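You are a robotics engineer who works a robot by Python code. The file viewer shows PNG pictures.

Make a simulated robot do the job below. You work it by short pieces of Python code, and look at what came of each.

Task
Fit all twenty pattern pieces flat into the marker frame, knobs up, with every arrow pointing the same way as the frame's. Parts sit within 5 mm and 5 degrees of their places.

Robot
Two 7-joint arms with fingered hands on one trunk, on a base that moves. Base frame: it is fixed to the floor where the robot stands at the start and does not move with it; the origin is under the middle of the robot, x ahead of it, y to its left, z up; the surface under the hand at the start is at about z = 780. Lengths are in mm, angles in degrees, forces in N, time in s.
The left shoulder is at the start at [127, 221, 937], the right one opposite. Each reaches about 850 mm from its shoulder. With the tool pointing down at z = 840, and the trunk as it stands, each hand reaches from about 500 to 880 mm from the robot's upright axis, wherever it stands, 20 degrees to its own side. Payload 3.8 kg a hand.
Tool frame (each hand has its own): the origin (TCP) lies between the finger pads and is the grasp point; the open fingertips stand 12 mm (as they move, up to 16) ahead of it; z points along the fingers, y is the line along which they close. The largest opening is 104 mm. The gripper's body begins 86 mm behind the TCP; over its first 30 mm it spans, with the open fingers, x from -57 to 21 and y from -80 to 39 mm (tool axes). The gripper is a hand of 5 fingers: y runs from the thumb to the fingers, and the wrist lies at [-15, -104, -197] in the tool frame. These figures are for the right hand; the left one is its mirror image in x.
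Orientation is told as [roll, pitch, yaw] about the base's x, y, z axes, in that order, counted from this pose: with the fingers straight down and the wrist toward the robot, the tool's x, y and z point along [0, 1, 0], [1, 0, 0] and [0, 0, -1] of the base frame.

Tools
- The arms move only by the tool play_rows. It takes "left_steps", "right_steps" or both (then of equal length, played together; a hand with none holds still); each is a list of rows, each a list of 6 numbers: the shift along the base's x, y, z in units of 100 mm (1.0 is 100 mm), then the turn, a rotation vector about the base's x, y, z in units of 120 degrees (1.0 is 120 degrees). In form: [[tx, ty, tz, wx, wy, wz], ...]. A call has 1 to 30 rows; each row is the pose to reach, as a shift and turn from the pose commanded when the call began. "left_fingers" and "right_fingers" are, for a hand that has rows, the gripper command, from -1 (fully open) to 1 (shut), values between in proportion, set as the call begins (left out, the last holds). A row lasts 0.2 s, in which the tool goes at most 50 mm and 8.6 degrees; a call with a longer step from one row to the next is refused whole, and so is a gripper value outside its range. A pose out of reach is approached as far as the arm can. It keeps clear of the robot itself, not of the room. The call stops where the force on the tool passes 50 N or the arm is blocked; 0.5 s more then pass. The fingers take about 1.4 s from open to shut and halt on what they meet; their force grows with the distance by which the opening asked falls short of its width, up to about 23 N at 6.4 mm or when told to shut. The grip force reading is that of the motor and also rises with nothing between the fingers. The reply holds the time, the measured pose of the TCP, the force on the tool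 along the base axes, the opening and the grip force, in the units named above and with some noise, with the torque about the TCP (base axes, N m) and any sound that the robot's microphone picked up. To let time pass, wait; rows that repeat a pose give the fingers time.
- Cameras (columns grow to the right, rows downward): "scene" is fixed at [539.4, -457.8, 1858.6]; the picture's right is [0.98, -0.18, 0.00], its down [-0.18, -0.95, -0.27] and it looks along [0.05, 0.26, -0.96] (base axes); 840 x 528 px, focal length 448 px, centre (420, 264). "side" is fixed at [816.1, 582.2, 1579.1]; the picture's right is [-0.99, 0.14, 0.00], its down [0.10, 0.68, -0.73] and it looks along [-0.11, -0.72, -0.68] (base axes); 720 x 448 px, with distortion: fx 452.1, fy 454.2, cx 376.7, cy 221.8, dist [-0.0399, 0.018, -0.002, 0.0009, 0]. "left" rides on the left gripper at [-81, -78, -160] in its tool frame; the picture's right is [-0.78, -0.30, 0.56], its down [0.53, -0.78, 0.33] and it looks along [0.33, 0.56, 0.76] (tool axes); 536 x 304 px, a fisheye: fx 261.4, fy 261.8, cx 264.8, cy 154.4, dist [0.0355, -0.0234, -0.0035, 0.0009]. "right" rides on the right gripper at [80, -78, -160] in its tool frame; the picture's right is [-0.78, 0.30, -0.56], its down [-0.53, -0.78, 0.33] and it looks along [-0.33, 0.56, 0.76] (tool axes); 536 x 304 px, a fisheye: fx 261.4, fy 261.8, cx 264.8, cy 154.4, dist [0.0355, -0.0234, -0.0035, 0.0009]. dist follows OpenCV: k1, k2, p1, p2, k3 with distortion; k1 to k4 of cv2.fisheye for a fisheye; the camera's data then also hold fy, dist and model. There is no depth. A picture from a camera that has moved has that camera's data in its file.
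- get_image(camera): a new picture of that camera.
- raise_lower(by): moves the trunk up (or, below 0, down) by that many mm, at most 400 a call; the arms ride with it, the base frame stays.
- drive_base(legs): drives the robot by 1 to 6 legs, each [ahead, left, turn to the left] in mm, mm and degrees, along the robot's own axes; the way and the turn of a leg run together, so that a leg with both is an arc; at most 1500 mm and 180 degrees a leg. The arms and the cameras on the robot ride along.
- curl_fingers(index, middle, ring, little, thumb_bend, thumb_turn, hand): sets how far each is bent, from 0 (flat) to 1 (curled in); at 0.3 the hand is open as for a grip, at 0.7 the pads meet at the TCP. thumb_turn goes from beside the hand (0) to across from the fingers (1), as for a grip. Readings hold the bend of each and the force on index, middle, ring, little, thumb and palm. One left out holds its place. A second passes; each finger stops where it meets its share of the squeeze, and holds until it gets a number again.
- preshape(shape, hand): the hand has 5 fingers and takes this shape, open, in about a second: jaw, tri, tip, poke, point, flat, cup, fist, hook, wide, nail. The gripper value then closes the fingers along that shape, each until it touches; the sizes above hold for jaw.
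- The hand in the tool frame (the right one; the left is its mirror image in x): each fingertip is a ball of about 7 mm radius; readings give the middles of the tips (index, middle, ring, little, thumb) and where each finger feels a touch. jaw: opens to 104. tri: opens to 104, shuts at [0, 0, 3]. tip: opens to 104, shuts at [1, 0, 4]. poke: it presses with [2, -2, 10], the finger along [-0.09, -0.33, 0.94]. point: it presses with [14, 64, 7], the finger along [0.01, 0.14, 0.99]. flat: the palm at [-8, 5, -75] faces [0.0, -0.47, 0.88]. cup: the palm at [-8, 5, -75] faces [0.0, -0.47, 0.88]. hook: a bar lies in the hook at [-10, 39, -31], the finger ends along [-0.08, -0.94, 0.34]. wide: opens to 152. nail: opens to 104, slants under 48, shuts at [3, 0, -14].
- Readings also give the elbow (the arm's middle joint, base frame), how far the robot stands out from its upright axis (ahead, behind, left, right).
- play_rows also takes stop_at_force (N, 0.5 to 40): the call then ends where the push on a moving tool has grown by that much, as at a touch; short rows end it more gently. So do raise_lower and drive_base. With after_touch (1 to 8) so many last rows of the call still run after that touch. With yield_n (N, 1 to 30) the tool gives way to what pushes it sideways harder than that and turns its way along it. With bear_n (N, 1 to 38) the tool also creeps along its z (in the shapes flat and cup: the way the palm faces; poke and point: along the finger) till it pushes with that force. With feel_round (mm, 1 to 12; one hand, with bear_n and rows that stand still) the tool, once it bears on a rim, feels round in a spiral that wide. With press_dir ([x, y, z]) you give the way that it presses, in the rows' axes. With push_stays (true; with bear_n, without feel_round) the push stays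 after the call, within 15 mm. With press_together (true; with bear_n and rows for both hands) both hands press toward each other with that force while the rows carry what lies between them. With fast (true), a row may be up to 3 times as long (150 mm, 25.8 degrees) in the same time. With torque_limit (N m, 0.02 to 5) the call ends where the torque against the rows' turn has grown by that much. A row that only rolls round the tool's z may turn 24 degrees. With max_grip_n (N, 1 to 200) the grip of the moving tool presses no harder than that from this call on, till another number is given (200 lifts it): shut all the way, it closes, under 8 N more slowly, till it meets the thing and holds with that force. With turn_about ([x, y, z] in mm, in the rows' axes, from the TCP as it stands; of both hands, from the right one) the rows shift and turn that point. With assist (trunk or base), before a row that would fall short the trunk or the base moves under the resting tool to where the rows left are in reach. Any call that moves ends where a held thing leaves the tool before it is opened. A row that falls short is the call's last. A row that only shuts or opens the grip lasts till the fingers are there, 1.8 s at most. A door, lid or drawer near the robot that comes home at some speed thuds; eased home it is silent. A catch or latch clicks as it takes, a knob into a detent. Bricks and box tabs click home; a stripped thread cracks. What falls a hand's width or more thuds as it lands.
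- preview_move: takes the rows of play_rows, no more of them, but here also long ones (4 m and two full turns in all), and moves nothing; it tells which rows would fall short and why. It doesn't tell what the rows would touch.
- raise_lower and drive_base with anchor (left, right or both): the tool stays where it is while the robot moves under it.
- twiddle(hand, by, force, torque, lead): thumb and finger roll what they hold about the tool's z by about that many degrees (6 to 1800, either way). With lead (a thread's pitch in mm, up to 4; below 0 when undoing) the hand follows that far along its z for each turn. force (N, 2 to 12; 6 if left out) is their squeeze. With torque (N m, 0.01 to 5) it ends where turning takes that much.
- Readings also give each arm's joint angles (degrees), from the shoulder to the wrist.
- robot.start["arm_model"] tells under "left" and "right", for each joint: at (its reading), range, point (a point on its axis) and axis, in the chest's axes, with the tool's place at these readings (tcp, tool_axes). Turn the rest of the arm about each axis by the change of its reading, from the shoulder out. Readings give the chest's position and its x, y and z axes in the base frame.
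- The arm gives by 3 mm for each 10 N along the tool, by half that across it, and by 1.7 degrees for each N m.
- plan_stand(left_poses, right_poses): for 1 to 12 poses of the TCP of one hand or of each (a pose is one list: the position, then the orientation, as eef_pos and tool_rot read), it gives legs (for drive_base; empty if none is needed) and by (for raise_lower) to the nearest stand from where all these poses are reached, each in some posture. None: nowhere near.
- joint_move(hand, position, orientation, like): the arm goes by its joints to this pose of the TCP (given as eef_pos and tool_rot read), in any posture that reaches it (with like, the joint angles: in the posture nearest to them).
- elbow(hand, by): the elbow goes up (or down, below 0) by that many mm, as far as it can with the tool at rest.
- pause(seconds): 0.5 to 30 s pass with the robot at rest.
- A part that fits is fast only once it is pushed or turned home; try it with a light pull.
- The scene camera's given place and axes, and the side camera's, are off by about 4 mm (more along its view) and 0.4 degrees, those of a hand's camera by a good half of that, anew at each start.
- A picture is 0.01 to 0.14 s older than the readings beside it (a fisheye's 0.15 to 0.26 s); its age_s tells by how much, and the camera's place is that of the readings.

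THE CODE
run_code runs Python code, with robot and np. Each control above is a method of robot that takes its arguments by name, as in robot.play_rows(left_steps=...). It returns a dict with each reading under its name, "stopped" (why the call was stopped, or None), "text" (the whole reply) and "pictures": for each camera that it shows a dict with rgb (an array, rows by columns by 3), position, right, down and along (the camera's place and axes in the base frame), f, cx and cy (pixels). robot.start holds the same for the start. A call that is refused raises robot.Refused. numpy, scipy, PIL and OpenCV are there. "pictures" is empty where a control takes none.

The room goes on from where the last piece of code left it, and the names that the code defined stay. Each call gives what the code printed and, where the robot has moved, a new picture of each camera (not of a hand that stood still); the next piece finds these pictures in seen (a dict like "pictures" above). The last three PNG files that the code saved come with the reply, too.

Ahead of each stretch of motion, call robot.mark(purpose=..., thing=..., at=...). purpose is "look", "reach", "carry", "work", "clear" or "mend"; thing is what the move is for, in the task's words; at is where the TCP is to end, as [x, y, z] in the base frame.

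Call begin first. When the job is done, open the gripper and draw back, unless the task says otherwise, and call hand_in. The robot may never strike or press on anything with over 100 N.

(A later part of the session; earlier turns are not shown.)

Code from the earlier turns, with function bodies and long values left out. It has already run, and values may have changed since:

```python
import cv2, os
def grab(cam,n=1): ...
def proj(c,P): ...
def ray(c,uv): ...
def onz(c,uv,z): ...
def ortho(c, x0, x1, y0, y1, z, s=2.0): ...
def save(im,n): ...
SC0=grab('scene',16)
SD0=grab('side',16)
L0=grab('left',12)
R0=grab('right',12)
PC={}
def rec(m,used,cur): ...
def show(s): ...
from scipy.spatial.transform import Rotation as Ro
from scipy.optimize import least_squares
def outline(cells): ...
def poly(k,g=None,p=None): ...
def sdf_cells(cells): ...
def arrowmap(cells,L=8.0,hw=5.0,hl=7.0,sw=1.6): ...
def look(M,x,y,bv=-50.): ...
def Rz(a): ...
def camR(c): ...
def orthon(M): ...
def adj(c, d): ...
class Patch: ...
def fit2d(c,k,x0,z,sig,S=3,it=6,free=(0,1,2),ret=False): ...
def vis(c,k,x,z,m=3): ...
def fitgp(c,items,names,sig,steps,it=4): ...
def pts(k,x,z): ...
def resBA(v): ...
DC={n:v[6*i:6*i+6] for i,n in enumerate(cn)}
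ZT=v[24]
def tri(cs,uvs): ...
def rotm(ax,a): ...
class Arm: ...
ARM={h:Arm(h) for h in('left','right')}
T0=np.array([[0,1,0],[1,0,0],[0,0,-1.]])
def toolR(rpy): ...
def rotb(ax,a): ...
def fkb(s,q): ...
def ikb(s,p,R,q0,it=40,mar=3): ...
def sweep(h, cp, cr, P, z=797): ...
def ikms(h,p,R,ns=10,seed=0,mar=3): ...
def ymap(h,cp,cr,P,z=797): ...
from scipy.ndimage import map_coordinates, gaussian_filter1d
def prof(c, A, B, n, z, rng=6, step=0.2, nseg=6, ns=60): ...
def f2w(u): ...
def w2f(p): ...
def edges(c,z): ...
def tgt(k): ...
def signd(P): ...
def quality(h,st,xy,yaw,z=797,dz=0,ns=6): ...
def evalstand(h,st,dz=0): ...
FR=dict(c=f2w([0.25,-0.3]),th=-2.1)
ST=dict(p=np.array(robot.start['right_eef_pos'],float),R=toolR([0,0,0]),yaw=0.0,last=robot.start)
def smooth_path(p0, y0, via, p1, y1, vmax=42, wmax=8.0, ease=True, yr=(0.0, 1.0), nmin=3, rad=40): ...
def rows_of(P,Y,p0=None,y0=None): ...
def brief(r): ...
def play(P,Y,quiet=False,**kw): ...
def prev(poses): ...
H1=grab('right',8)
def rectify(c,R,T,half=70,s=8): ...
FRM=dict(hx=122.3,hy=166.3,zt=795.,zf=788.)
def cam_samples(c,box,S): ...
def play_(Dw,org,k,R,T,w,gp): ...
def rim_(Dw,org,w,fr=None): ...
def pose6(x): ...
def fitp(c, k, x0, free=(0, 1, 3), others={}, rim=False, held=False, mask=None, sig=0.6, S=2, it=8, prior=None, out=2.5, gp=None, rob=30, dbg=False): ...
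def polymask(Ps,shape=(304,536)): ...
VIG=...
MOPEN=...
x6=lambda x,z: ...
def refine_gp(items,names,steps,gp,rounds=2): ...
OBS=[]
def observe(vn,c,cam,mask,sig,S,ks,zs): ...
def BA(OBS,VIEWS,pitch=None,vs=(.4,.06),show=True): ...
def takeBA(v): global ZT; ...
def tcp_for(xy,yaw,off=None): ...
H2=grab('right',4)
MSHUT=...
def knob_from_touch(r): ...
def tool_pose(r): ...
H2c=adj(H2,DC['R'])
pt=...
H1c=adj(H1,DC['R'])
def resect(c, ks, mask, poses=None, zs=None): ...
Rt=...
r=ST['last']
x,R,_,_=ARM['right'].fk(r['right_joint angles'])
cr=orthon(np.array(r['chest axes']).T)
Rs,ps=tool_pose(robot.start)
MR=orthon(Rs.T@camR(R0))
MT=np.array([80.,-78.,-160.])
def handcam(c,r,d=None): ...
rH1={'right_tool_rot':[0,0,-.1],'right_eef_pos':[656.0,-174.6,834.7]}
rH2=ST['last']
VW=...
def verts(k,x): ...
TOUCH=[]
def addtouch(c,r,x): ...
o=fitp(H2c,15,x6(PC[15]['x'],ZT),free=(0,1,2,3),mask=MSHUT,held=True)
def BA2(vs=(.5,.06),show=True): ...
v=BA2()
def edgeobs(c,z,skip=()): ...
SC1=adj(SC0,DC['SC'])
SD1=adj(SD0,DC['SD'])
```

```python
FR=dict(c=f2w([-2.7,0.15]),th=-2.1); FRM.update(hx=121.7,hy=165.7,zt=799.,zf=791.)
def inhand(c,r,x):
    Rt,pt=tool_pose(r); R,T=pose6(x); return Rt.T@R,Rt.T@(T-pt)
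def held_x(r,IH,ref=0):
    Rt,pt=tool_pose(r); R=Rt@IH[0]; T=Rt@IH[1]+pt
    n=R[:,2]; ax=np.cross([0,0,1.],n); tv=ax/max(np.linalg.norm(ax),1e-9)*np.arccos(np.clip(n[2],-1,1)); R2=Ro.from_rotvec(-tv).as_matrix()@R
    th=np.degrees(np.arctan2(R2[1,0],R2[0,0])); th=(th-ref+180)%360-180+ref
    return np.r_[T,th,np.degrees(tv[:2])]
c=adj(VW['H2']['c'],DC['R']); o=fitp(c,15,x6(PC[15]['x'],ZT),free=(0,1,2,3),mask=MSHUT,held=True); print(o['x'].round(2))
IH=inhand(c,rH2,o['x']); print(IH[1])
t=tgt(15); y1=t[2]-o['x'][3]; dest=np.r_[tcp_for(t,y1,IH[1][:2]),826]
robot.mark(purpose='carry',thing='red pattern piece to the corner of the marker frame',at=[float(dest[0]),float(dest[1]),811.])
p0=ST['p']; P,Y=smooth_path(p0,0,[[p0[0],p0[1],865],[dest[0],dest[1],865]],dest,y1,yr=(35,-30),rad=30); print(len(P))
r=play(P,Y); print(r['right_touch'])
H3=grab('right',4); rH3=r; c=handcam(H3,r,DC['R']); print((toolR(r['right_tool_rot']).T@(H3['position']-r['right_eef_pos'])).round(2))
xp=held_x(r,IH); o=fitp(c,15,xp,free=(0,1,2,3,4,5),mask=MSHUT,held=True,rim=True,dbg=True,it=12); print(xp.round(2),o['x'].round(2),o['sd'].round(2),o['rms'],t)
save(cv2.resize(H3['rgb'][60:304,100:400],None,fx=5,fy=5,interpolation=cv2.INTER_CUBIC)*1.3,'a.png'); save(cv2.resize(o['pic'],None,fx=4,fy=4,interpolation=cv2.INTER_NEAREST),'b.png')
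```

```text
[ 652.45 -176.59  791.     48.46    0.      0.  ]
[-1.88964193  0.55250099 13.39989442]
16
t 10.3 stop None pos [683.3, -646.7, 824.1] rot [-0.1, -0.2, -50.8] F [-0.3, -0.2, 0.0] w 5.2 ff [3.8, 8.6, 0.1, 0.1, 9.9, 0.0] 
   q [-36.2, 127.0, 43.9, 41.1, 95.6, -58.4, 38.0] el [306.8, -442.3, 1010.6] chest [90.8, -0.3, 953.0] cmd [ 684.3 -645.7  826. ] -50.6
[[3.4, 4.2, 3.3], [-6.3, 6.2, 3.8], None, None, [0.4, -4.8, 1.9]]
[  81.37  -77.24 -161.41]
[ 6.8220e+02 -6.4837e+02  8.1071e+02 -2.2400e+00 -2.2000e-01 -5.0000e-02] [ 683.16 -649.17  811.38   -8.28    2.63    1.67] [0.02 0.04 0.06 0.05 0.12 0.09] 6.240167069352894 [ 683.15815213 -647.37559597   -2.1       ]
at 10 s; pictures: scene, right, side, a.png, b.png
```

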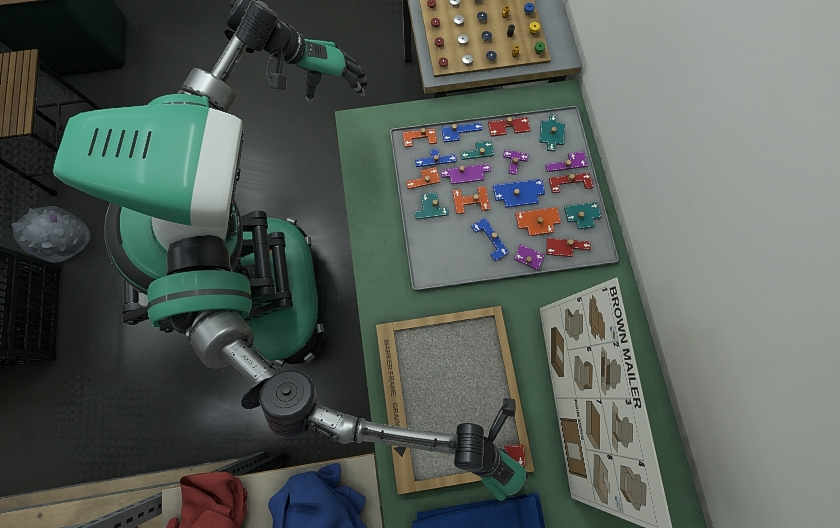

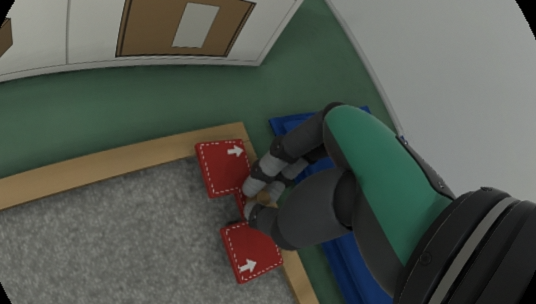

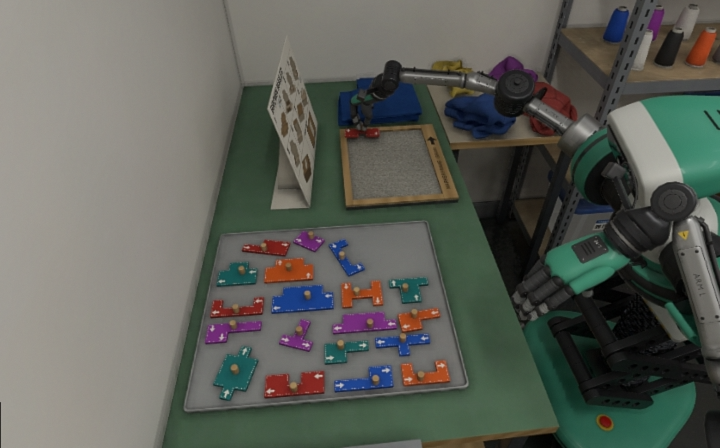

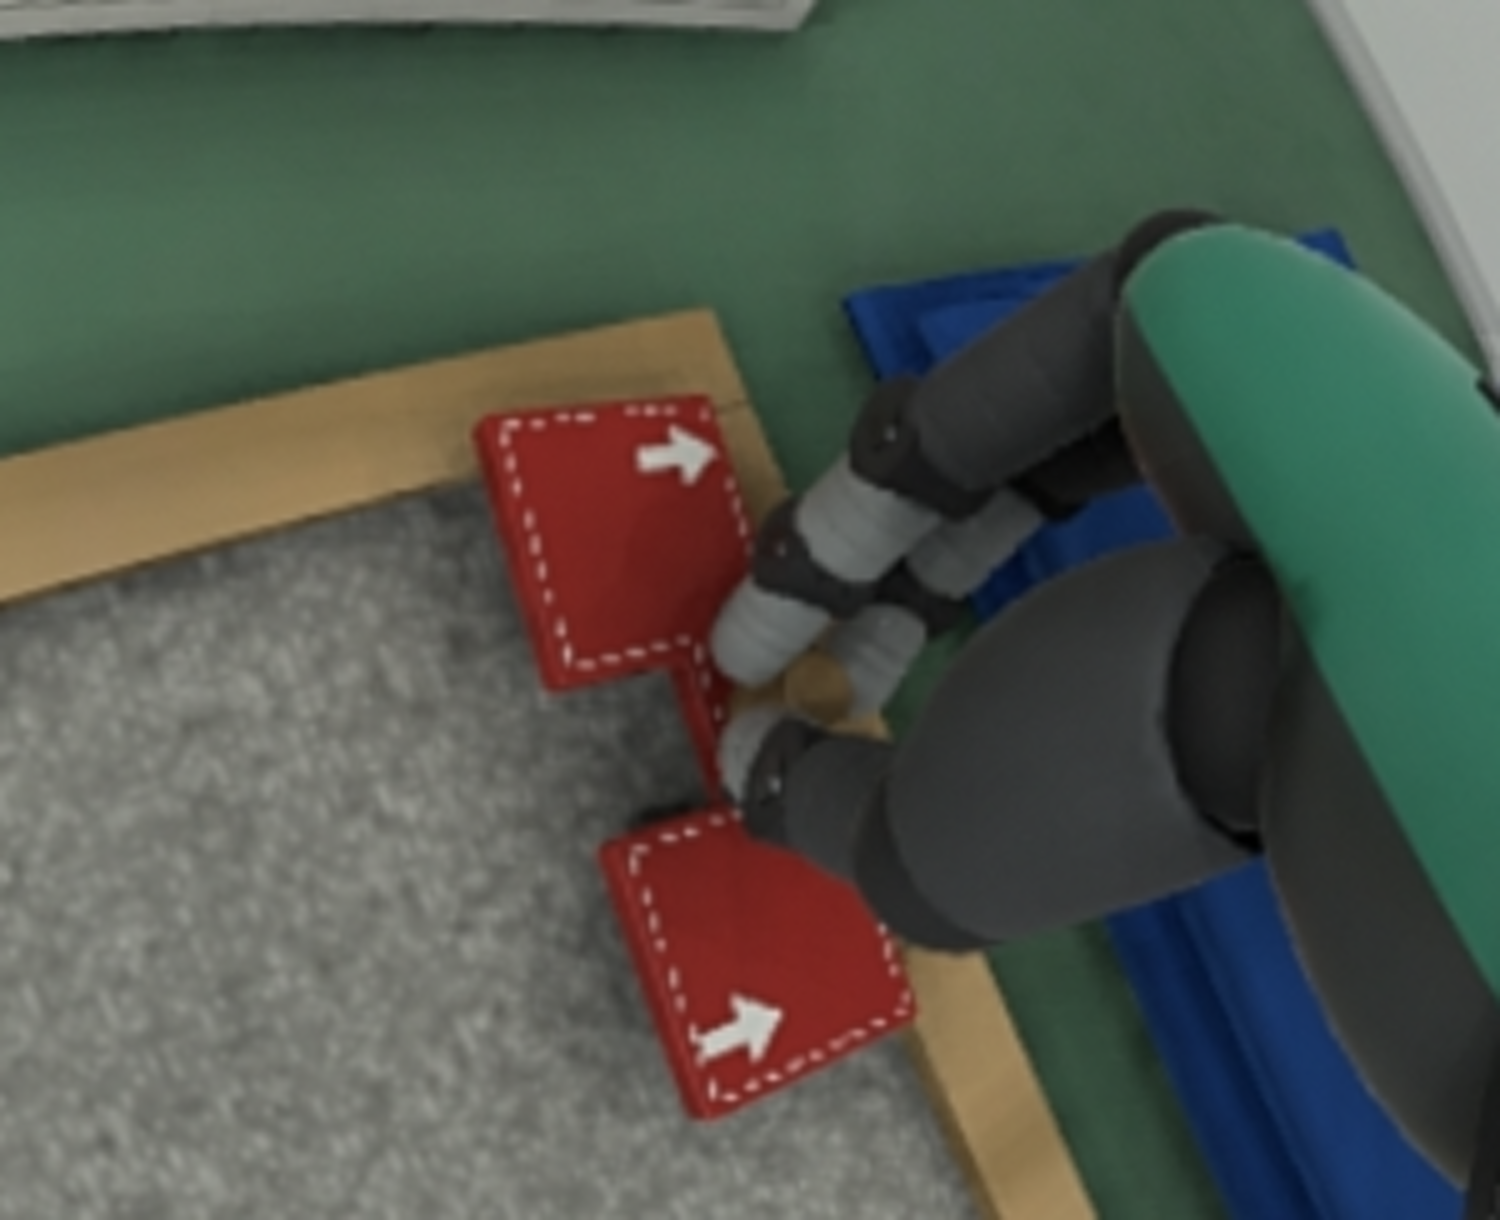

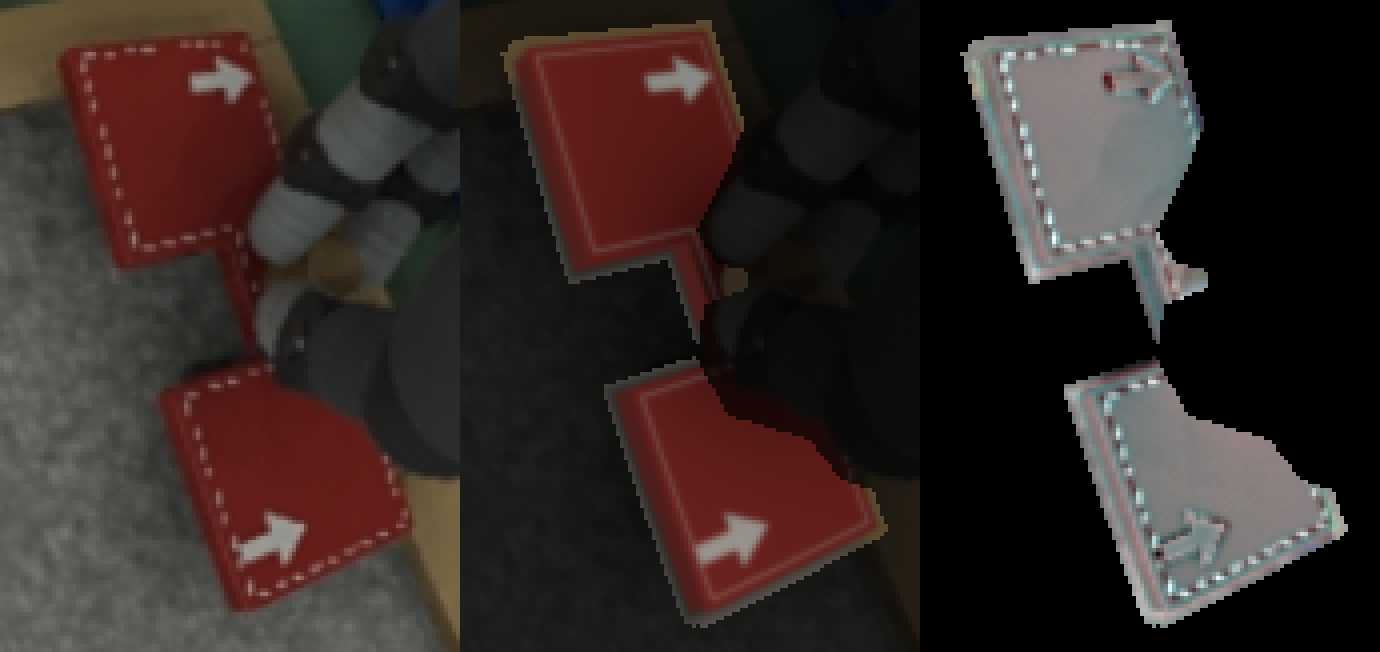

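```python
def silmask(c,items,dil=3):
    M=np.zeros(c['rgb'].shape[:2],np.uint8)
    for k,x in items:
        P=poly(k); P=np.concatenate([np.linspace(P[i-1],P[i],4) for i in range(len(P))]); R,T=pose6(x)
        if ((np.c_[P,0*P[:,0]]@R.T+T-c['position'])@c['along']).min()<5: continue
        for z in(0,-3,-6.2): cv2.fillPoly(M,[np.round(proj(c,np.c_[P,0*P[:,0]+z]@R.T+T)).astype(np.int32)],1)
        for z in(5,10,16): a=np.linspace(0,6.28,12); cv2.fillPoly(M,[np.round(proj(c,np.c_[7*np.cos(a),7*np.sin(a),0*a+z]@R.T+T)).astype(np.int32)],1)
    return ~cv2.dilate(M,np.ones((2*dil+1,2*dil+1))).astype(bool)
RIM=dict(ix=121.5,iy=165.5,oxm=161.,oxp=141.,oy=185.)
def rimpts(c,mask,rng=5,seg=16,maxd=330):
    # edge points of the rim's top face: (name, frame point, normal, pixel)
    R=Rz(FR['th'])[:2,:2]; z=FRM['zt']; out=[]; q=RIM; im=c['rgb']; s=np.arange(-rng-2,rng+2.01,.1)
    E=(('-x',(-q['ix'],-160),(-q['ix'],160),(-1,0)),('+x',(q['ix'],-160),(q['ix'],160),(1,0)),('-y',(-116,-q['iy']),(116,-q['iy']),(0,-1)),('+y',(-116,q['iy']),(116,q['iy']),(0,1)),
       ('o-x',(-q['oxm'],-180),(-q['oxm'],180),(-1,0)),('o+x',(q['oxp'],-180),(q['oxp'],180),(1,0)),('o-y',(-156,-q['oy']),(136,-q['oy']),(0,-1)),('o+y',(-156,q['oy']),(136,q['oy']),(0,1)))
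    cf=w2f(c['position'][:2])
    for nm,A,B,n in E:
        A=np.array(A,float);B=np.array(B,float);n=np.array(n,float); ns=int(np.linalg.norm(B-A)/seg)
        for i in range(ns):
            U=A+(B-A)*((i+np.linspace(0,1,16))/ns)[:,None]; um=U.mean(0)
            if np.hypot(np.linalg.norm(um-cf),c['position'][2]-z)>maxd: continue
            Q=f2w(U[:,None]+s[None,:,None]*n); Q3=np.concatenate([Q,np.full(Q.shape[:2]+(1,),z)],-1)
            if ((Q3-c['position'])@c['along']).min()<10: continue
            uv=proj(c,Q3)
            if uv.min()<2 or uv[...,0].max()>im.shape[1]-3 or uv[...,1].max()>im.shape[0]-3: continue
            if mask is not None and not mask[uv[...,1].round().astype(int),uv[...,0].round().astype(int)].all(): continue
            pr=np.stack([map_coordinates(im[...,ch],[uv[...,1],uv[...,0]],order=1).mean(0) for ch in range(3)],-1)
            sg=-1 if nm[0]=='o' else 1; g=gaussian_filter1d(pr[:,0],5,order=1)*sg; g[:20]=0; g[-20:]=0; j=g.argmax()
            if g[j]<1.2 or j<=20 or j>=len(s)-21: continue
            w=pr[np.clip(j+sg*18,0,len(s)-1)]
            if not(w[0]>w[1]*1.08 and w[1]>w[2]*1.25 and w[0]<w[1]*1.55): continue
            wall=(cf-um)@n*(-sg)>0
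            out.append((nm,um,n,proj(c,np.r_[f2w(um+s[j]*n),z]),wall,s[j]))
    return out
c3=handcam(H3,rH3,DC['R']); xh=o['x']
E=rimpts(c3,MSHUT&silmask(c3,[(15,xh)]))
for nm in('+x','o+x','-y','o-y'): print(nm,[(int(e[1][0] if 'y' in nm else e[1][1]),round(e[5],1)) for e in E if e[0]==nm])
im=rectify(c3,Rz(FR['th']),np.r_[f2w([60,-110]),799],100,6)*1.4; im=np.ascontiguousarray(im)
for hx,hy in((121.5,165.5),(141,185)): cv2.rectangle(im,(int((-hx-60+100)*6),int((100-110-hy)*6)),(int((hx-60+100)*6),int((100-110+hy)*6)),(0,255,255),1)
save(im,'a.png')
```

```text
+x [(-104, np.float64(-3.5)), (-88, np.float64(-3.5)), (-72, np.float64(-3.5)), (-56, np.float64(-3.5)), (-40, np.float64(-3.6)), (-24, np.float64(-3.6)), (-8, np.float64(-3.6)), (8, np.float64(-3.6))]
o+x [(-171, np.float64(-3.6)), (-155, np.float64(-3.6)), (-139, np.float64(-3.6)), (-122, np.float64(-3.6)), (-106, np.float64(-3.6)), (-89, np.float64(-3.6)), (-73, np.float64(-3.6)), (-57, np.float64(-3.6)), (-40, np.float64(-3.6)), (-24, np.float64(-3.6)), (-8, np.float64(-3.6))]
-y [(-8, np.float64(2.1))]
o-y [(-18, np.float64(2.5))]
at 10 s; pictures: a.png
```

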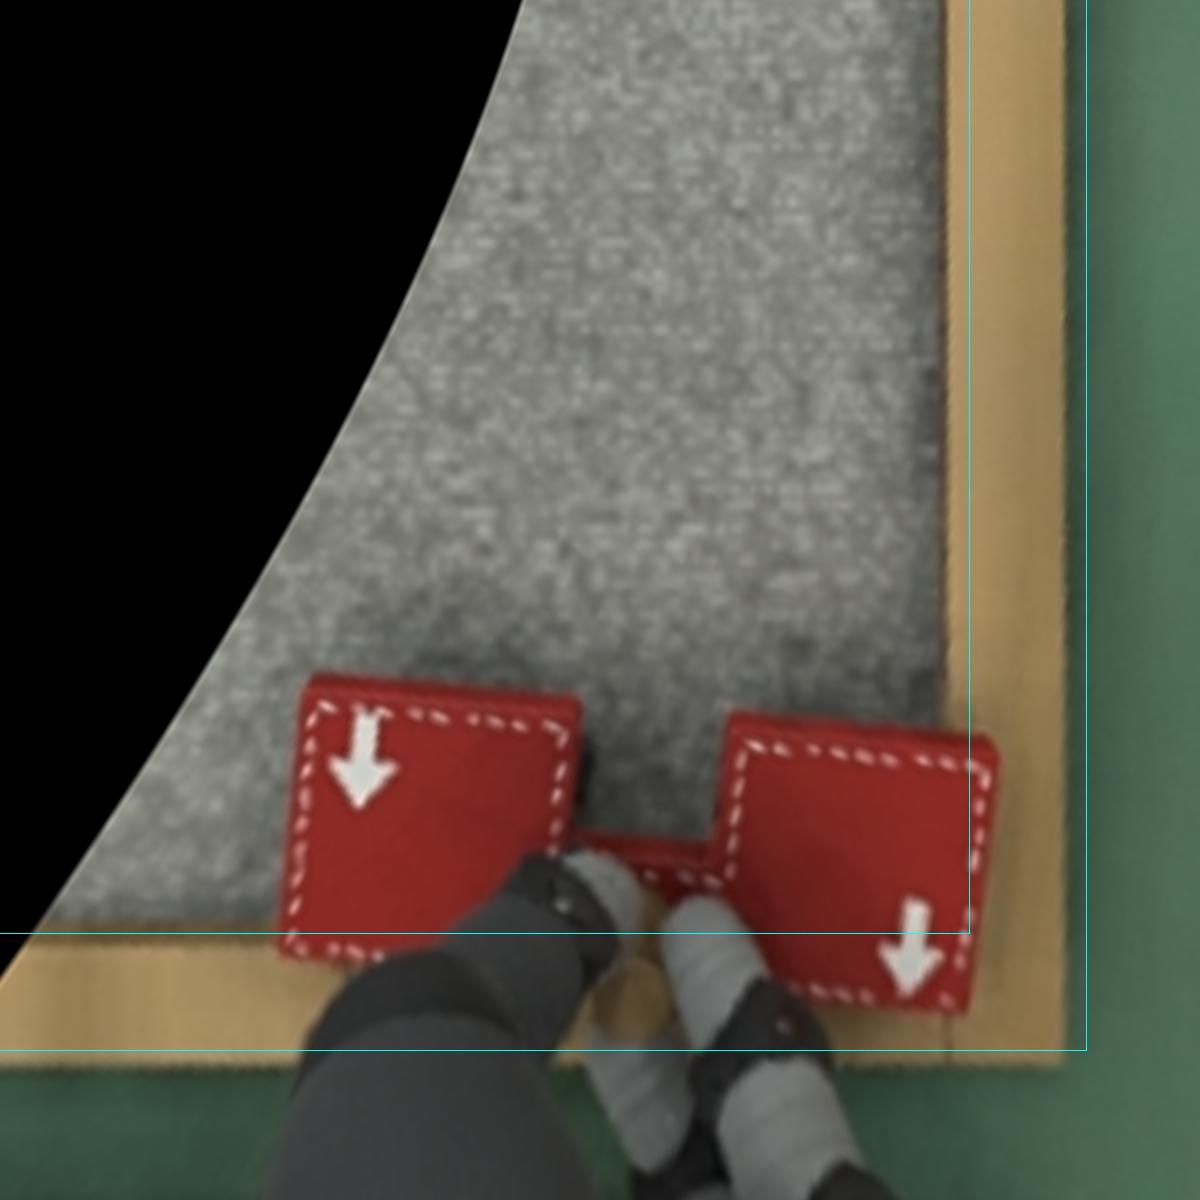

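```python
FRM.update(zf=793.3); ZP=799.4
ST['tilt']=np.zeros(2)
def Rcmd(yaw,tilt): return Ro.from_rotvec(np.radians([tilt[0],tilt[1],0]))*Ro.from_rotvec([0,0,np.radians(yaw)])
def rows_of(P,Y,TL=None):
    TL=np.tile(ST['tilt'],(len(P),1)) if TL is None else TL; R0_=Rcmd(ST['yaw'],ST['tilt']).inv(); rows=[]
    for p,y,tl in zip(P,Y,TL):
        v=(Rcmd(y,tl)*R0_).as_rotvec(); a=np.linalg.norm(v); want=np.radians(y-ST['yaw'])
        if a>1e-6:
            v2=v*(a-2*np.pi)/a
            if abs(v2[2]-want)<abs(v[2]-want): v=v2
        rows.append([*map(float,(p-ST['p'])/100),*map(float,np.degrees(v)/120)])
    return rows
def play(P,Y,TL=None,quiet=False,**kw):
    P=np.asarray(P,float); Y=np.asarray(Y,float); n=len(P); TL=np.tile(ST['tilt'],(n,1)) if TL is None else np.asarray(TL,float)
    for ix in np.array_split(np.arange(n),int(np.ceil(n/30))):
        r=robot.play_rows(right_steps=rows_of(P[ix],Y[ix],TL[ix]),**kw); ST['last']=r
        if r['stopped']:
            ST['p']=np.array(r['right_eef_pos'],float); ST['yaw']+=(r['right_tool_rot'][2]-ST['yaw']+180)%360-180; ST['tilt']=TL[ix[-1]].copy(); break
        ST['p']=P[ix[-1]].copy(); ST['yaw']=float(Y[ix[-1]]); ST['tilt']=TL[ix[-1]].copy()
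    if not quiet: brief(r)
    return r
def shiftcam(c,d,piv):
    # d: world shift x,y,z and turn about z through piv
    q=dict(c); R=Rz(d[3]); q['position']=R@(c['position']-piv)+piv+d[:3]
    for n in('right','down','along'): q[n]=R@c[n]
    return q
def delta_for(xh,xt,ptcp,ft=1.0):
    # tool command that takes the held piece from xh to xt
    dyaw=(xt[3]-xh[3]+180)%360-180; dt=-ft*np.array(xh[4:6]); dR=Rcmd(dyaw,[0,0])*Rcmd(0,dt)
    dp=np.array(xt[:3])+dR.apply(ptcp-xh[:3])-ptcp
    R=dR*Rcmd(ST['yaw'],ST['tilt']); n=R.apply([0,0,1.]); ax=np.cross([0,0,1.],n); tl=np.degrees(ax[:2])
    return ST['p']+dp,ST['yaw']+dyaw,tl
dv=np.r_[Rz(FR['th'])[:2,:2]@[3.6,2.3],0]
xh=o['x'].copy(); xh[:3]+=dv; ptcp=np.array(rH3['right_eef_pos'])+dv
t=tgt(15); xt=np.r_[f2w(w2f(t[:2])+[-2.5,2.5]),ZP,t[2],0,0]
p1,y1,tl1=delta_for(xh,xt,ptcp,.9); print(xh.round(2),p1.round(2),y1,tl1)
p0=ST['p']; y0=ST['yaw']; u=np.array([.45,.85,1,1,1,1,1]); zz=np.array([.08,.2,.4,.6,.78,.92,1])
P=np.c_[p0[:2]+u[:,None]*(p1-p0)[:2],p0[2]+zz*(p1-p0)[2]]
r=play(P,y0+u*(y1-y0),u[:,None]*tl1)
H4=grab('right',4); rH4=r; c=handcam(H4,r,DC['R']); print((toolR(r['right_tool_rot']).T@(H4['position']-r['right_eef_pos'])).round(2))
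IH=inhand(c3,rH3,o['x']); xp=held_x(r,IH); o4=fitp(c,15,xp,free=(0,1,2,3,4,5),mask=MSHUT,held=True,rim=True,it=12); print(xp.round(2),o4['x'].round(2),w2f(o4['x'][:2])-w2f(t[:2]))
E=rimpts(c,MSHUT&silmask(c,[(15,o4['x'])]),rng=6)
for nm in('+x','o+x','-y','o-y'): print(nm,[(int(e[1][0] if 'y' in nm else e[1][1]),round(float(e[5]),1)) for e in E if e[0]==nm])
save(rectify(c,Rz(FR['th']),np.r_[f2w([60,-130]),799],90,6)*1.6,'a.png')
```

```text
[ 686.84 -647.    811.38   -8.28    2.63    1.67] [ 677.53 -643.05  813.91] -44.37795803815484 [-2.18852486 -1.75106027]
t 11.8 stop None pos [677.8, -642.5, 813.8] rot [-0.3, -2.9, -44.3] F [0.3, -0.3, 0.0] w 5.2 ff [3.9, 8.6, 0.0, 0.0, 9.7, 0.0] 
   q [-31.0, 120.6, 41.8, 52.6, 90.2, -53.4, 38.1] el [276.1, -464.5, 1015.6] chest [90.8, -0.3, 953.0] cmd [ 677.5 -643.   813.9] -44.4
[  80.47  -77.66 -160.06]
[ 6.7833e+02 -6.4542e+02  8.0118e+02 -1.7900e+00  3.9000e-01  1.7000e-01] [ 6.7826e+02 -6.4558e+02  8.0104e+02 -1.8400e+00  8.9000e-01  9.0000e-02] [-4.9605278   1.61775552]
+x [(-104, -2.8), (-88, -2.8), (-72, -2.9), (-56, -3.0), (-40, -3.1), (-24, -3.1), (-8, -3.2), (8, -3.2)]
o+x [(-171, -2.9), (-155, -2.8), (-139, -2.7), (-122, -3.1), (-106, -3.1), (-89, -3.0), (-73, -3.2), (-57, -3.2), (-40, -3.2), (-24, -3.3), (-8, -3.4), (8, -3.4)]
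-y [(-8, 0.2)]
o-y [(-18, 0.4), (127, -0.5)]
at 12 s; pictures: scene, right, side, a.png
```

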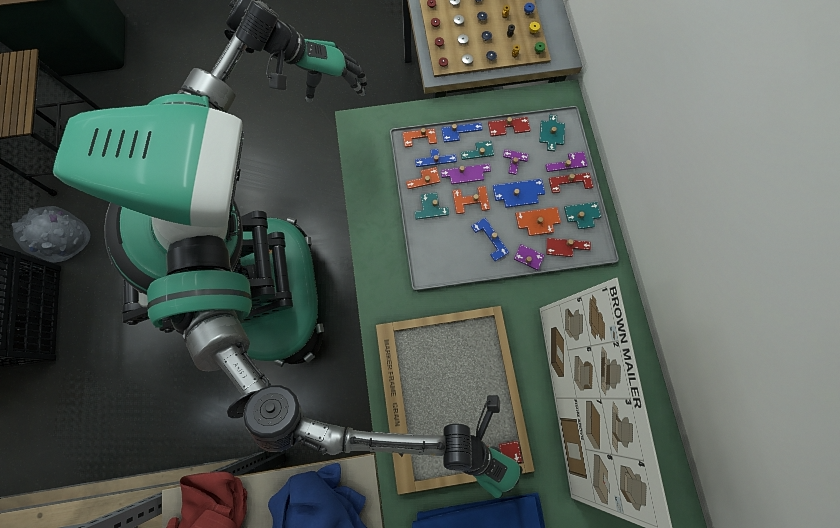

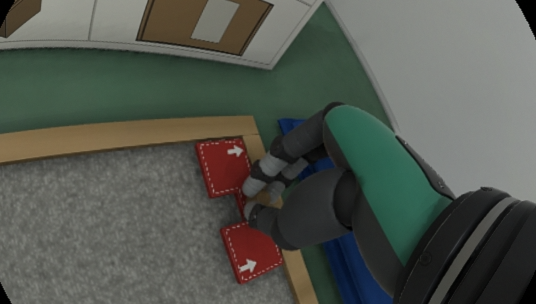

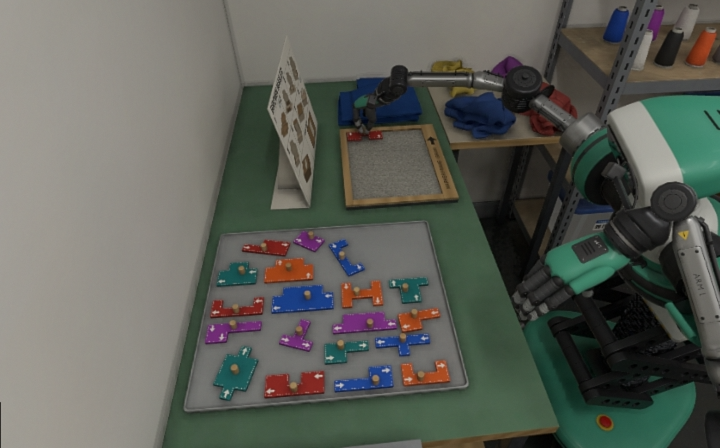

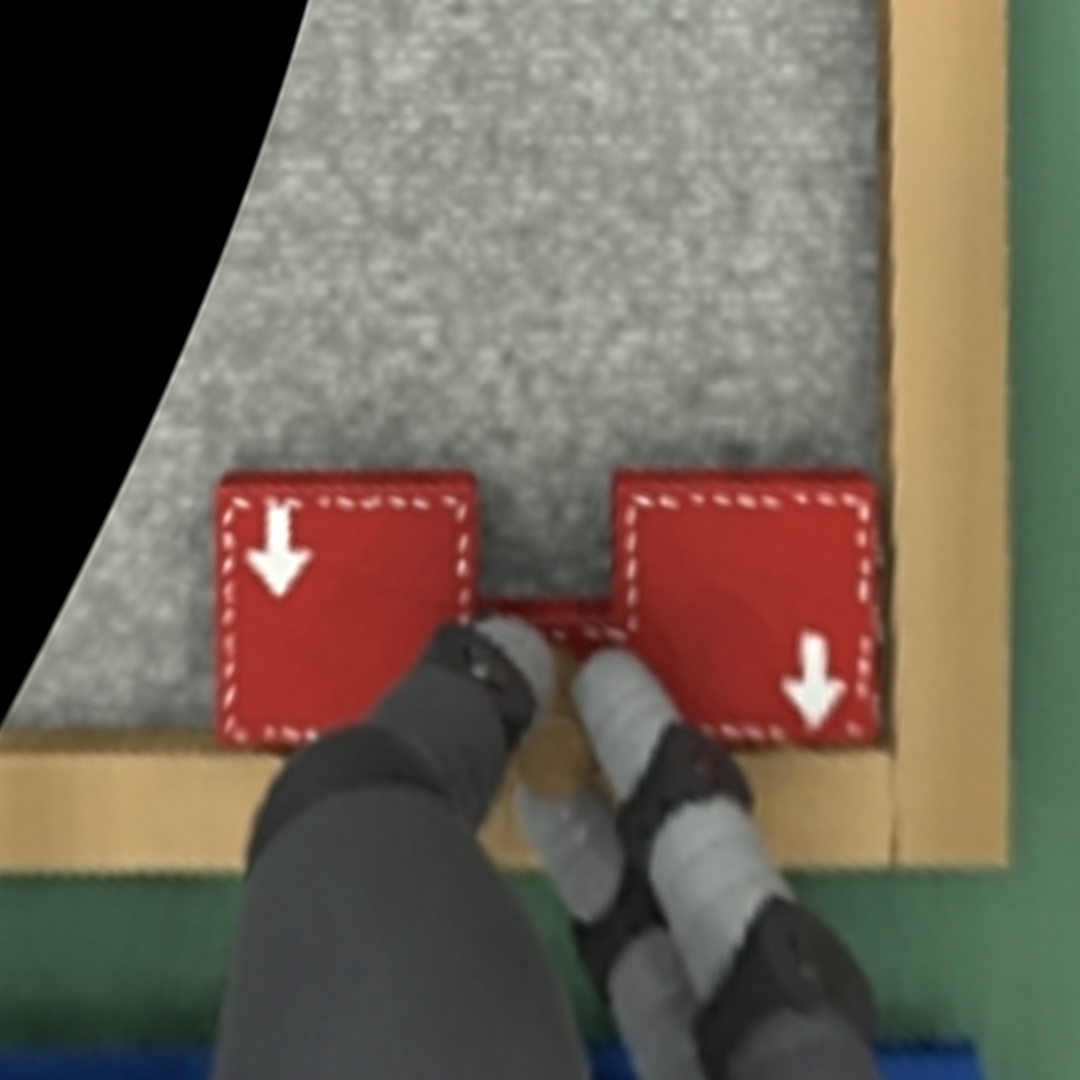

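```python
def cmdr(p,yaw,tilt): 
    return {'right_eef_pos':list(p),'right_tool_rot':Rcmd(yaw,tilt).as_euler('xyz',degrees=True).tolist()}
c3r=cmdr([684.3,-645.7,826],y0,[0,0]); c4r=cmdr(ST['p'],ST['yaw'],ST['tilt']); print(c4r,rH4['right_tool_rot'])
for nm,Hh,rr,cr,xx in(('H3',H3,rH3,c3r,o['x']),('H4',H4,rH4,c4r,o4['x'])):
    cread=handcam(Hh,rr,DC['R']); m=MSHUT&silmask(cread,[(15,xx)],1)
    for lab,c in(('read',cread),('cmd',handcam(Hh,cr,DC['R'])),('rep',adj(Hh,DC['R']))):
        E=rimpts(c,m,rng=5,seg=8); s=''
        for n2 in('+x','o+x','-y','o-y'):
            a=np.array([(e[1][0] if 'y' in n2 else e[1][1],e[5]) for e in E if e[0]==n2])
            if len(a): s+=' %s %s'%(n2,a[[0,-1]].round(1).tolist())
        print(nm,lab,s)
    print('rep rot vs read',np.degrees(Ro.from_matrix(orthon(camR(Hh))@camR(handcam(Hh,rr)).T).as_rotvec()).round(2))
    x,R,_,_=ARM['right'].fk(rr['right_joint angles']); cr_=orthon(np.array(rr['chest axes']).T); print('fk',(cr_@x+rr['chest position']).round(1),Ro.from_matrix(cr_@R@T0.T).as_euler('xyz',degrees=True).round(2))
S4=grab('scene',4); save(np.hstack([np.abs(S4['rgb']-SC0['rgb'])[290:510,360:560]*5,S4['rgb'][290:510,360:560]]).repeat(4,0).repeat(4,1),'a.png')
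```

```text
{'right_eef_pos': [np.float64(677.5266100607703), np.float64(-643.0480921316301), np.float64(813.9099063147162)], 'right_tool_rot': [-0.33982601854509564, -2.7821686112682116, -44.36970575607996]} [-0.3, -2.9, -44.3]
H3 read  +x [[-124.0, -3.6], [12.0, -3.6]] o+x [[-176.0, -3.6], [8.0, -3.6]] -y [[-16.0, 2.2], [0.0, 2.2]] o-y [[-30.3, 2.6], [131.9, 2.4]]
H3 cmd  +x [[-124.0, -2.3], [12.0, -2.7]] o+x [[-176.0, -2.0], [8.0, -2.5]] -y [[-16.0, 2.7], [0.0, 2.6]] o-y [[-30.3, 3.3], [131.9, 2.3]]
H3 rep  +x [[-124.0, -1.6], [12.0, -1.6]] o+x [[-176.0, -1.5], [8.0, -1.5]] -y [[-16.0, 2.5], [0.0, 2.5]] o-y [[-30.3, 3.0], [131.9, 3.0]]
rep rot vs read [ 0.04 -0.04 -0.01]
fk [ 684.1 -646.7  824.4] [ -0.14  -0.18 -50.74]
H4 read  +x [[-108.0, -2.8], [12.0, -3.3]] o+x [[-176.0, -3.0], [16.0, -3.5]] -y [[-16.0, 0.1], [0.0, 0.3]] o-y [[-30.3, 0.5], [131.9, -0.4]]
H4 cmd  +x [[-108.0, -3.0], [12.0, -3.3]] o+x [[-176.0, -3.4], [16.0, -3.5]] -y [[-16.0, 0.8], [0.0, 0.9]] o-y [[-30.3, 1.1], [131.9, 0.1]]
H4 rep  +x [[-108.0, -2.0], [12.0, -2.2]] o+x [[-176.0, -2.4], [16.0, -2.4]] -y [[-16.0, -0.1], [0.0, 0.1]] o-y [[-30.3, 0.2], [131.9, -0.0]]
rep rot vs read [-0.02 -0.1  -0.16]
fk [ 677.7 -642.4  814.4] [ -0.39  -2.93 -44.39]
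at 12 s; pictures: a.png
```

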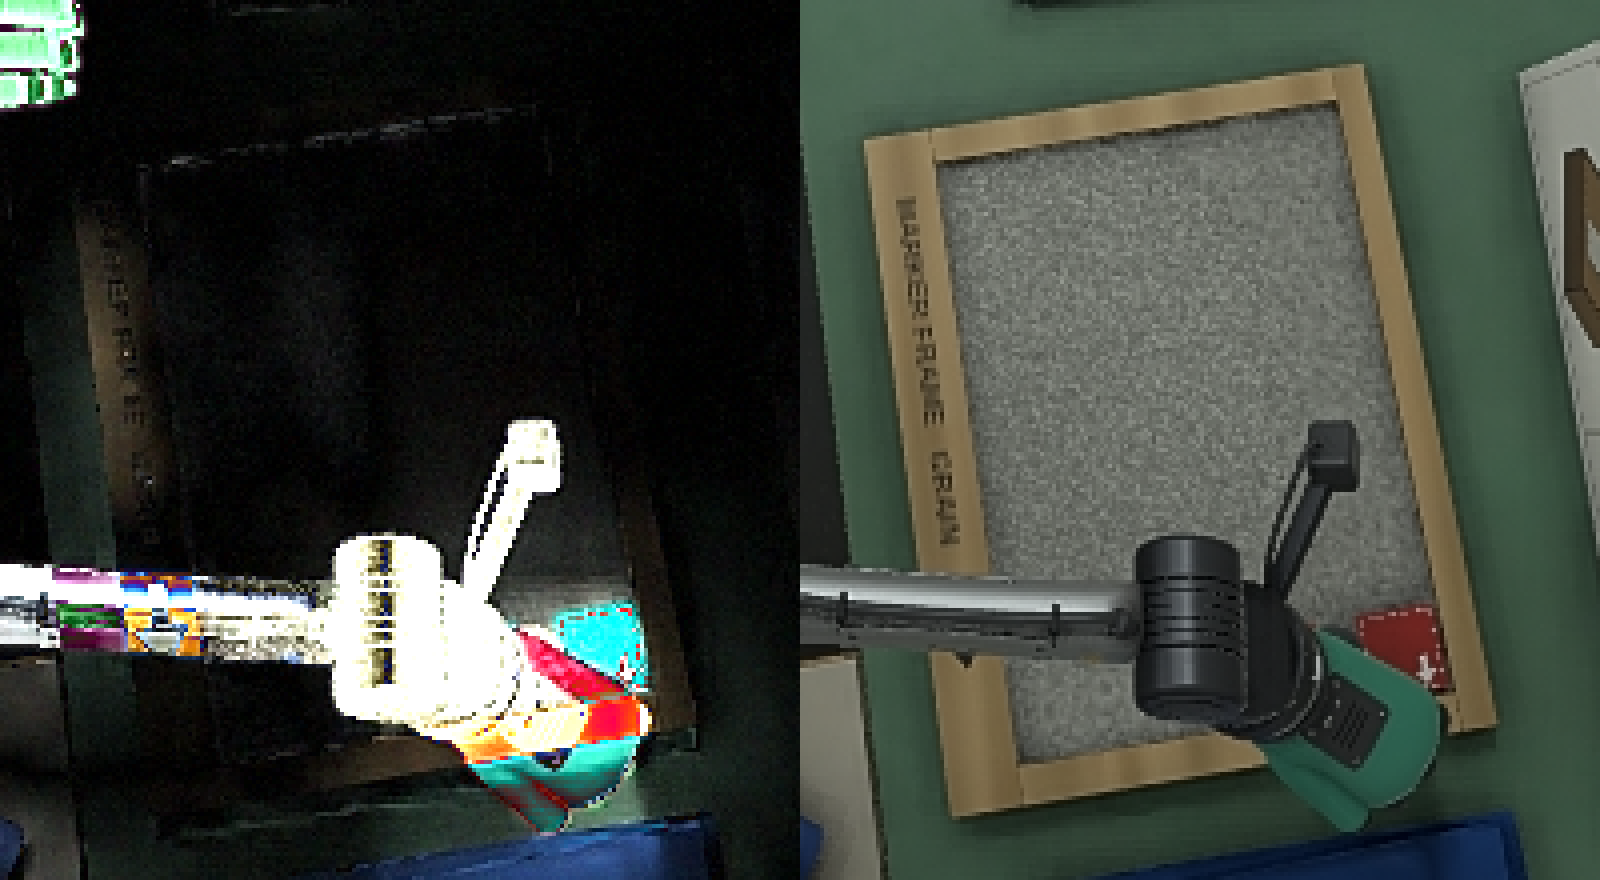

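```python
p0=ST['p'].copy(); d=np.r_[Rz(FR['th'])[:2,:2]@[1.9,-1.4],0]
P=[p0+d*.6+[0,0,-.3],p0+d+[0,0,-.8]]+[p0+d+[0,0,-.8-.6*i] for i in range(1,8)]
r=play(P,[ST['yaw']]*len(P),stop_at_force=2.0); print(r['text'][:200]); print(p0+d)
def rimrep(c,m):
    E=rimpts(c,m,rng=5,seg=8); s=''
    for n2 in('+x','o+x','-y','o-y','-x','o-x','+y','o+y'):
        a=np.array([(e[1][0] if 'y' in n2 else e[1][1],e[5]) for e in E if e[0]==n2])
        if len(a): s+=' %s %s'%(n2,a[[0,-1]].round(1).tolist())
    print(s)
H5=grab('right',4); rH5=r; c=handcam(H5,r,DC['R'])
xp=held_x(r,IH); o5=fitp(c,15,xp,free=(0,1,2,3,4,5),mask=MSHUT,held=True,rim=True,it=12); print(xp.round(2),o5['x'].round(2),w2f(o5['x'][:2])-w2f(t[:2]))
rimrep(c,MSHUT&silmask(c,[(15,o5['x'])],1))
save(rectify(c,Rz(FR['th']),np.r_[f2w([60,-130]),799],90,6)*1.6,'a.png')
```

```text
t 13.9 stop stopped in row 8 (right hand): the force on the tool changed by as much as was asked; the commanded pose now lies on the row's line, as far along as the tool got pos [678.8, -644.9, 811.3] rot [-0.3, -2.9, -44.3] F [0.0, 0.8, -1.0] w 5.4 ff [3.5, 8.8, 0.0, 0.1, 10.4, 0.0] 
   q [-31.9, 121.0, 42.1, 51.6, 90.9, -53.0, 37.6] el [277.9, -458.3, 1014.2] chest [90.8, -0.3, 953.0] cmd [ 678.8 -644.9  811.3] -44.3
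time_s: 13.9
left_eef_pos: [479.1, 190.0, 1005.6]
left_tool_rot: [0.0, 0.2, 0.1]
left_contact_force: [-0.7, -0.4, 1.4]
left_ft_torque: [0.02, -0.02, -0.01]
left_gripper_width: 103.9
left_gripper_force
[ 679.37403282 -644.51677493  813.90990631]
[ 6.7933e+02 -6.4782e+02  7.9868e+02 -1.7900e+00  3.9000e-01  1.7000e-01] [ 6.7899e+02 -6.4828e+02  7.9856e+02 -3.6500e+00  6.2000e-01 -1.4000e-01] [-4.13552092 -1.05380529]
 +x [[-108.0, -2.7], [12.0, -3.2]] o+x [[-176.0, -2.4], [8.0, -3.2]] -y [[-16.0, 2.5], [0.0, 2.6]] o-y [[-22.2, 2.7], [131.9, 2.1]]
at 14 s; pictures: scene, side, a.png
```

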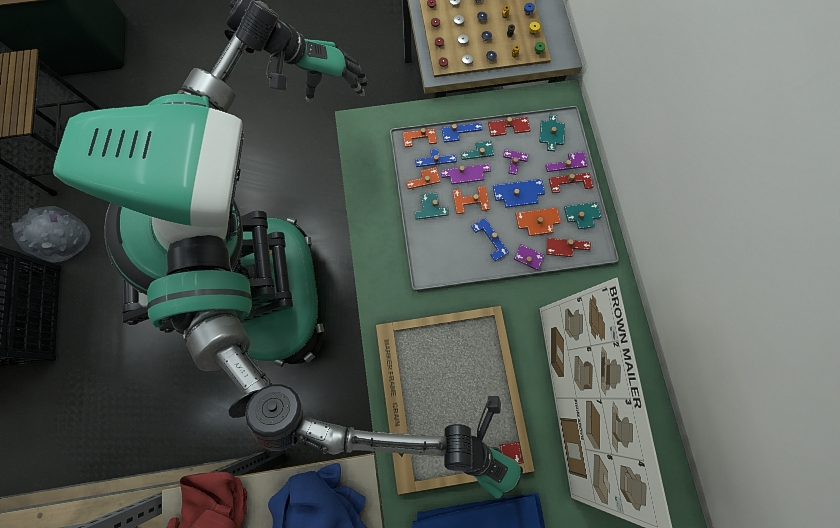

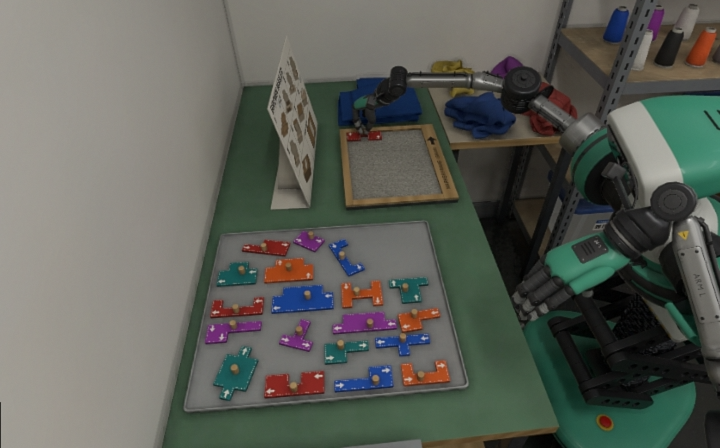

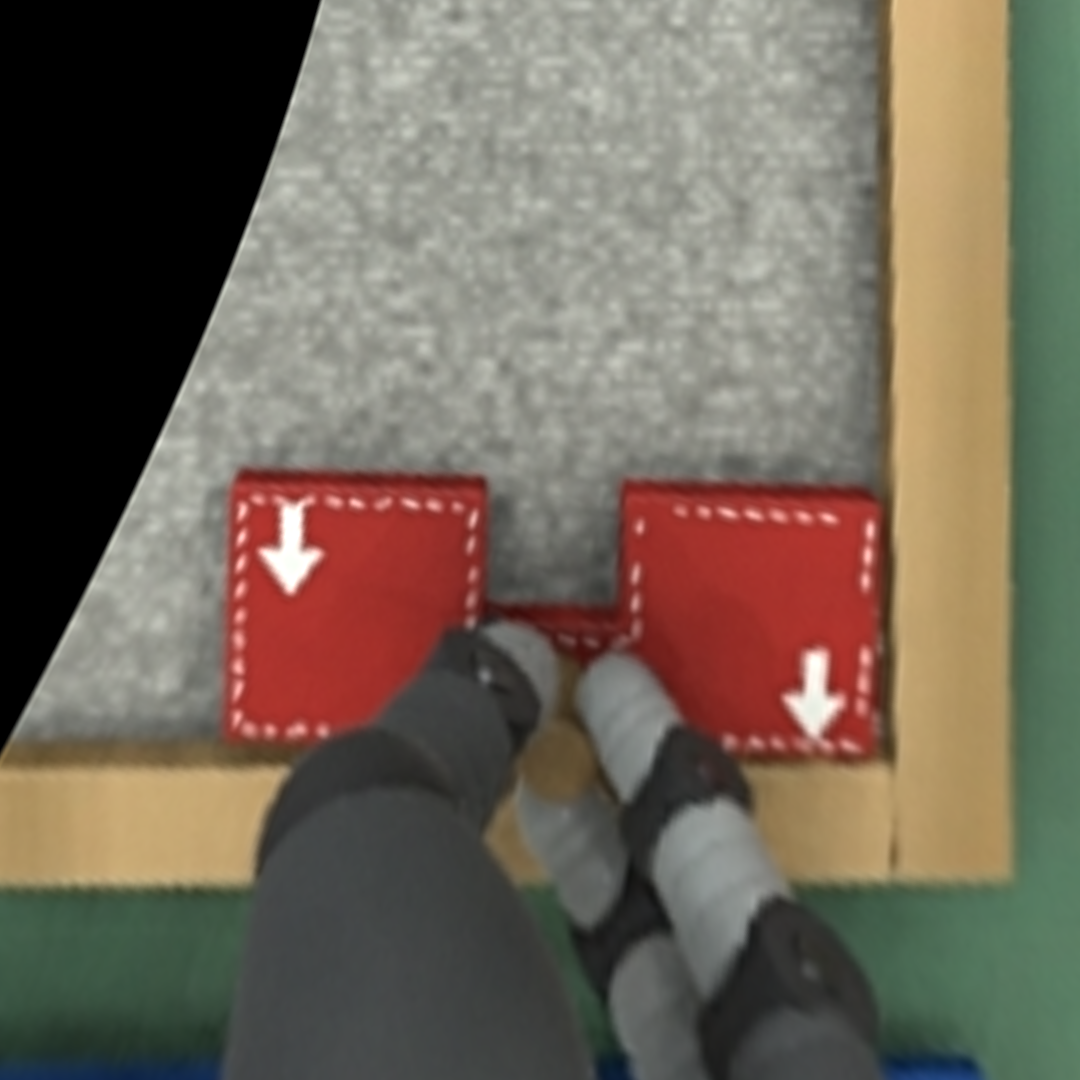

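```python
def feltreg(ca,ma,cb,mb,z=793.3,free=(0,1,2,3)):
    # world shift/turn to add to camera b so that its felt agrees with camera a
    g=np.arange(-115,115,1.0); h=np.arange(-160,160,1.0); U=np.stack(np.meshgrid(g,h),-1).reshape(-1,2); Q=np.c_[f2w(U),np.full(len(U),z)]
    def hp(c): a=c['rgb'].mean(2); return cv2.GaussianBlur(a,(0,0),1.0)/cv2.GaussianBlur(a,(0,0),6)
    A=hp(ca); B=hp(cb); ok=np.ones(len(Q),bool)
    for c,m in((ca,ma),(cb,mb)):
        uv=proj(c,Q); ok&=(uv.min(1)>8)&(uv[:,0]<528)&(uv[:,1]<296)&((Q-c['position'])@c['along']>0); m=cv2.erode(m.astype(np.uint8),np.ones((15,15)))
        ok&=m[np.clip(uv[:,1],0,303).astype(int),np.clip(uv[:,0],0,535).astype(int)]>0
    Q=Q[ok]; smp=lambda I,c:map_coordinates(I,proj(c,Q)[:,::-1].T,order=1); a=smp(A,ca); piv=np.r_[cb['position'][:2],0]
    best=min(((np.var(smp(B,shiftcam(cb,np.array([i,j,0,0.]),piv))-a),i,j) for i in range(-4,5) for j in range(-4,5)))
    def cam(d):
        c=shiftcam(cb,d[:4],piv); R=Ro.from_rotvec(np.radians([d[4],d[5],0])).as_matrix()
        for n in('right','down','along'): c[n]=R@c[n]
        return c
    o=least_squares(lambda d:smp(B,cam(d))-a,[best[1],best[2],0,0,0,0.],diff_step=None,x_scale=[1,1,1,.3,.3,.3]); return o.x.round(2),np.corrcoef(smp(B,cam(o.x)),a)[0,1].round(2),cam(o.x)
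cs=[handcam(H,r_,DC['R']) for H,r_ in((H3,rH3),(H4,rH4),(H5,rH5))]; ms=[MSHUT&silmask(c,[(15,x)]) for c,x in zip(cs,(o['x'],o4['x'],o5['x']))]
for i,rr in((0,rH3),(2,rH5)):
    d,cc,cn=feltreg(cs[1],ms[1],cs[i],ms[i]); Rt,pt=tool_pose(rr); Kc=camR(cs[i]).T@(pt-cs[i]['position']); print(i,d,cc,'tcp shift',(camR(cn)@Kc+cn['position']-pt).round(2))
for H,rr in((H3,rH3),(H4,rH4),(H5,rH5)): print(H['age_s'],(H['position']-handcam(H,rr)['position']).round(2),rr['right_joint angles'])
print(ST['last']['text'][ST['last']['text'].find('right_eef'):])
```

```text
0 [ 0.1   1.29 -1.68  0.22 -0.07 -0.25] 0.98 tcp shift [ 1.21  1.05 -1.59]
2 [ 0.75  0.98 -1.47 -0.01  0.01  0.06] 0.99 tcp shift [ 0.59  1.02 -1.51]
0.191 [1.54 0.28 1.41] [-36.2, 127.0, 43.9, 41.1, 95.6, -58.4, 38.0]
0.187 [0.57 0.1  0.07] [-31.0, 120.6, 41.8, 52.6, 90.2, -53.4, 38.1]
0.191 [ 2.07  1.1  -0.03] [-31.9, 121.0, 42.1, 51.6, 90.9, -53.0, 37.6]
right_eef_pos: [678.8, -644.9, 811.3]
right_tool_rot: [-0.3, -2.9, -44.3]
right_contact_force: [0.0, 0.8, -1.0]
right_ft_torque: [0.0, 0.0, -0.04]
right_gripper_width: 5.4
right_gripper_force: 12.1
right_shape: tri
right_bend: [0.7, 0.69, 1.0, 1.0, 0.66, 1.0]
right_finger forces: [3.5, 8.8, 0.0, 0.1, 10.4, 0.0]
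right_fingertips: [[8.9, 4.2, 2.2], [-9.2, 8.9, 3.6], [-25.4, -4.9, -65.3], [-37.7, -6.2, -71.2], [-0.3, -11.7, 2.6]]
right_touch: [[4.4, 3.1, 3.6], [-6.4, 5.2, 4.3], -, -, [0.0, -5.3, 2.1]]
right_joint angles: [-31.9, 121.0, 42.1, 51.6, 90.9, -53.0, 37.6]
right_elbow: [277.9, -458.3, 1014.2]
right joints allow a turn about the tool's z of: [40.0, -40.0]
trunk travel left (down, up): [-50.0, 406.0]
robot x, y, heading: [-0.1, 2.1, 0.2]
stands out: [719.0, 316.0, 521.0, 701.0]
chest position: [90.8, -0.3, 953.0]
chest axes: [[0.9098, 0.0, -0.4151], [0.0001, 1.0, 0.0001], [0.4151, -0.0001, 0.9098]]
stopped in row 8 (right hand): the force on the tool changed by as much as was asked; the commanded pose now lies on the row's line, as far along as the tool got
at 14 s; pictures: none, as the robot has not moved
```

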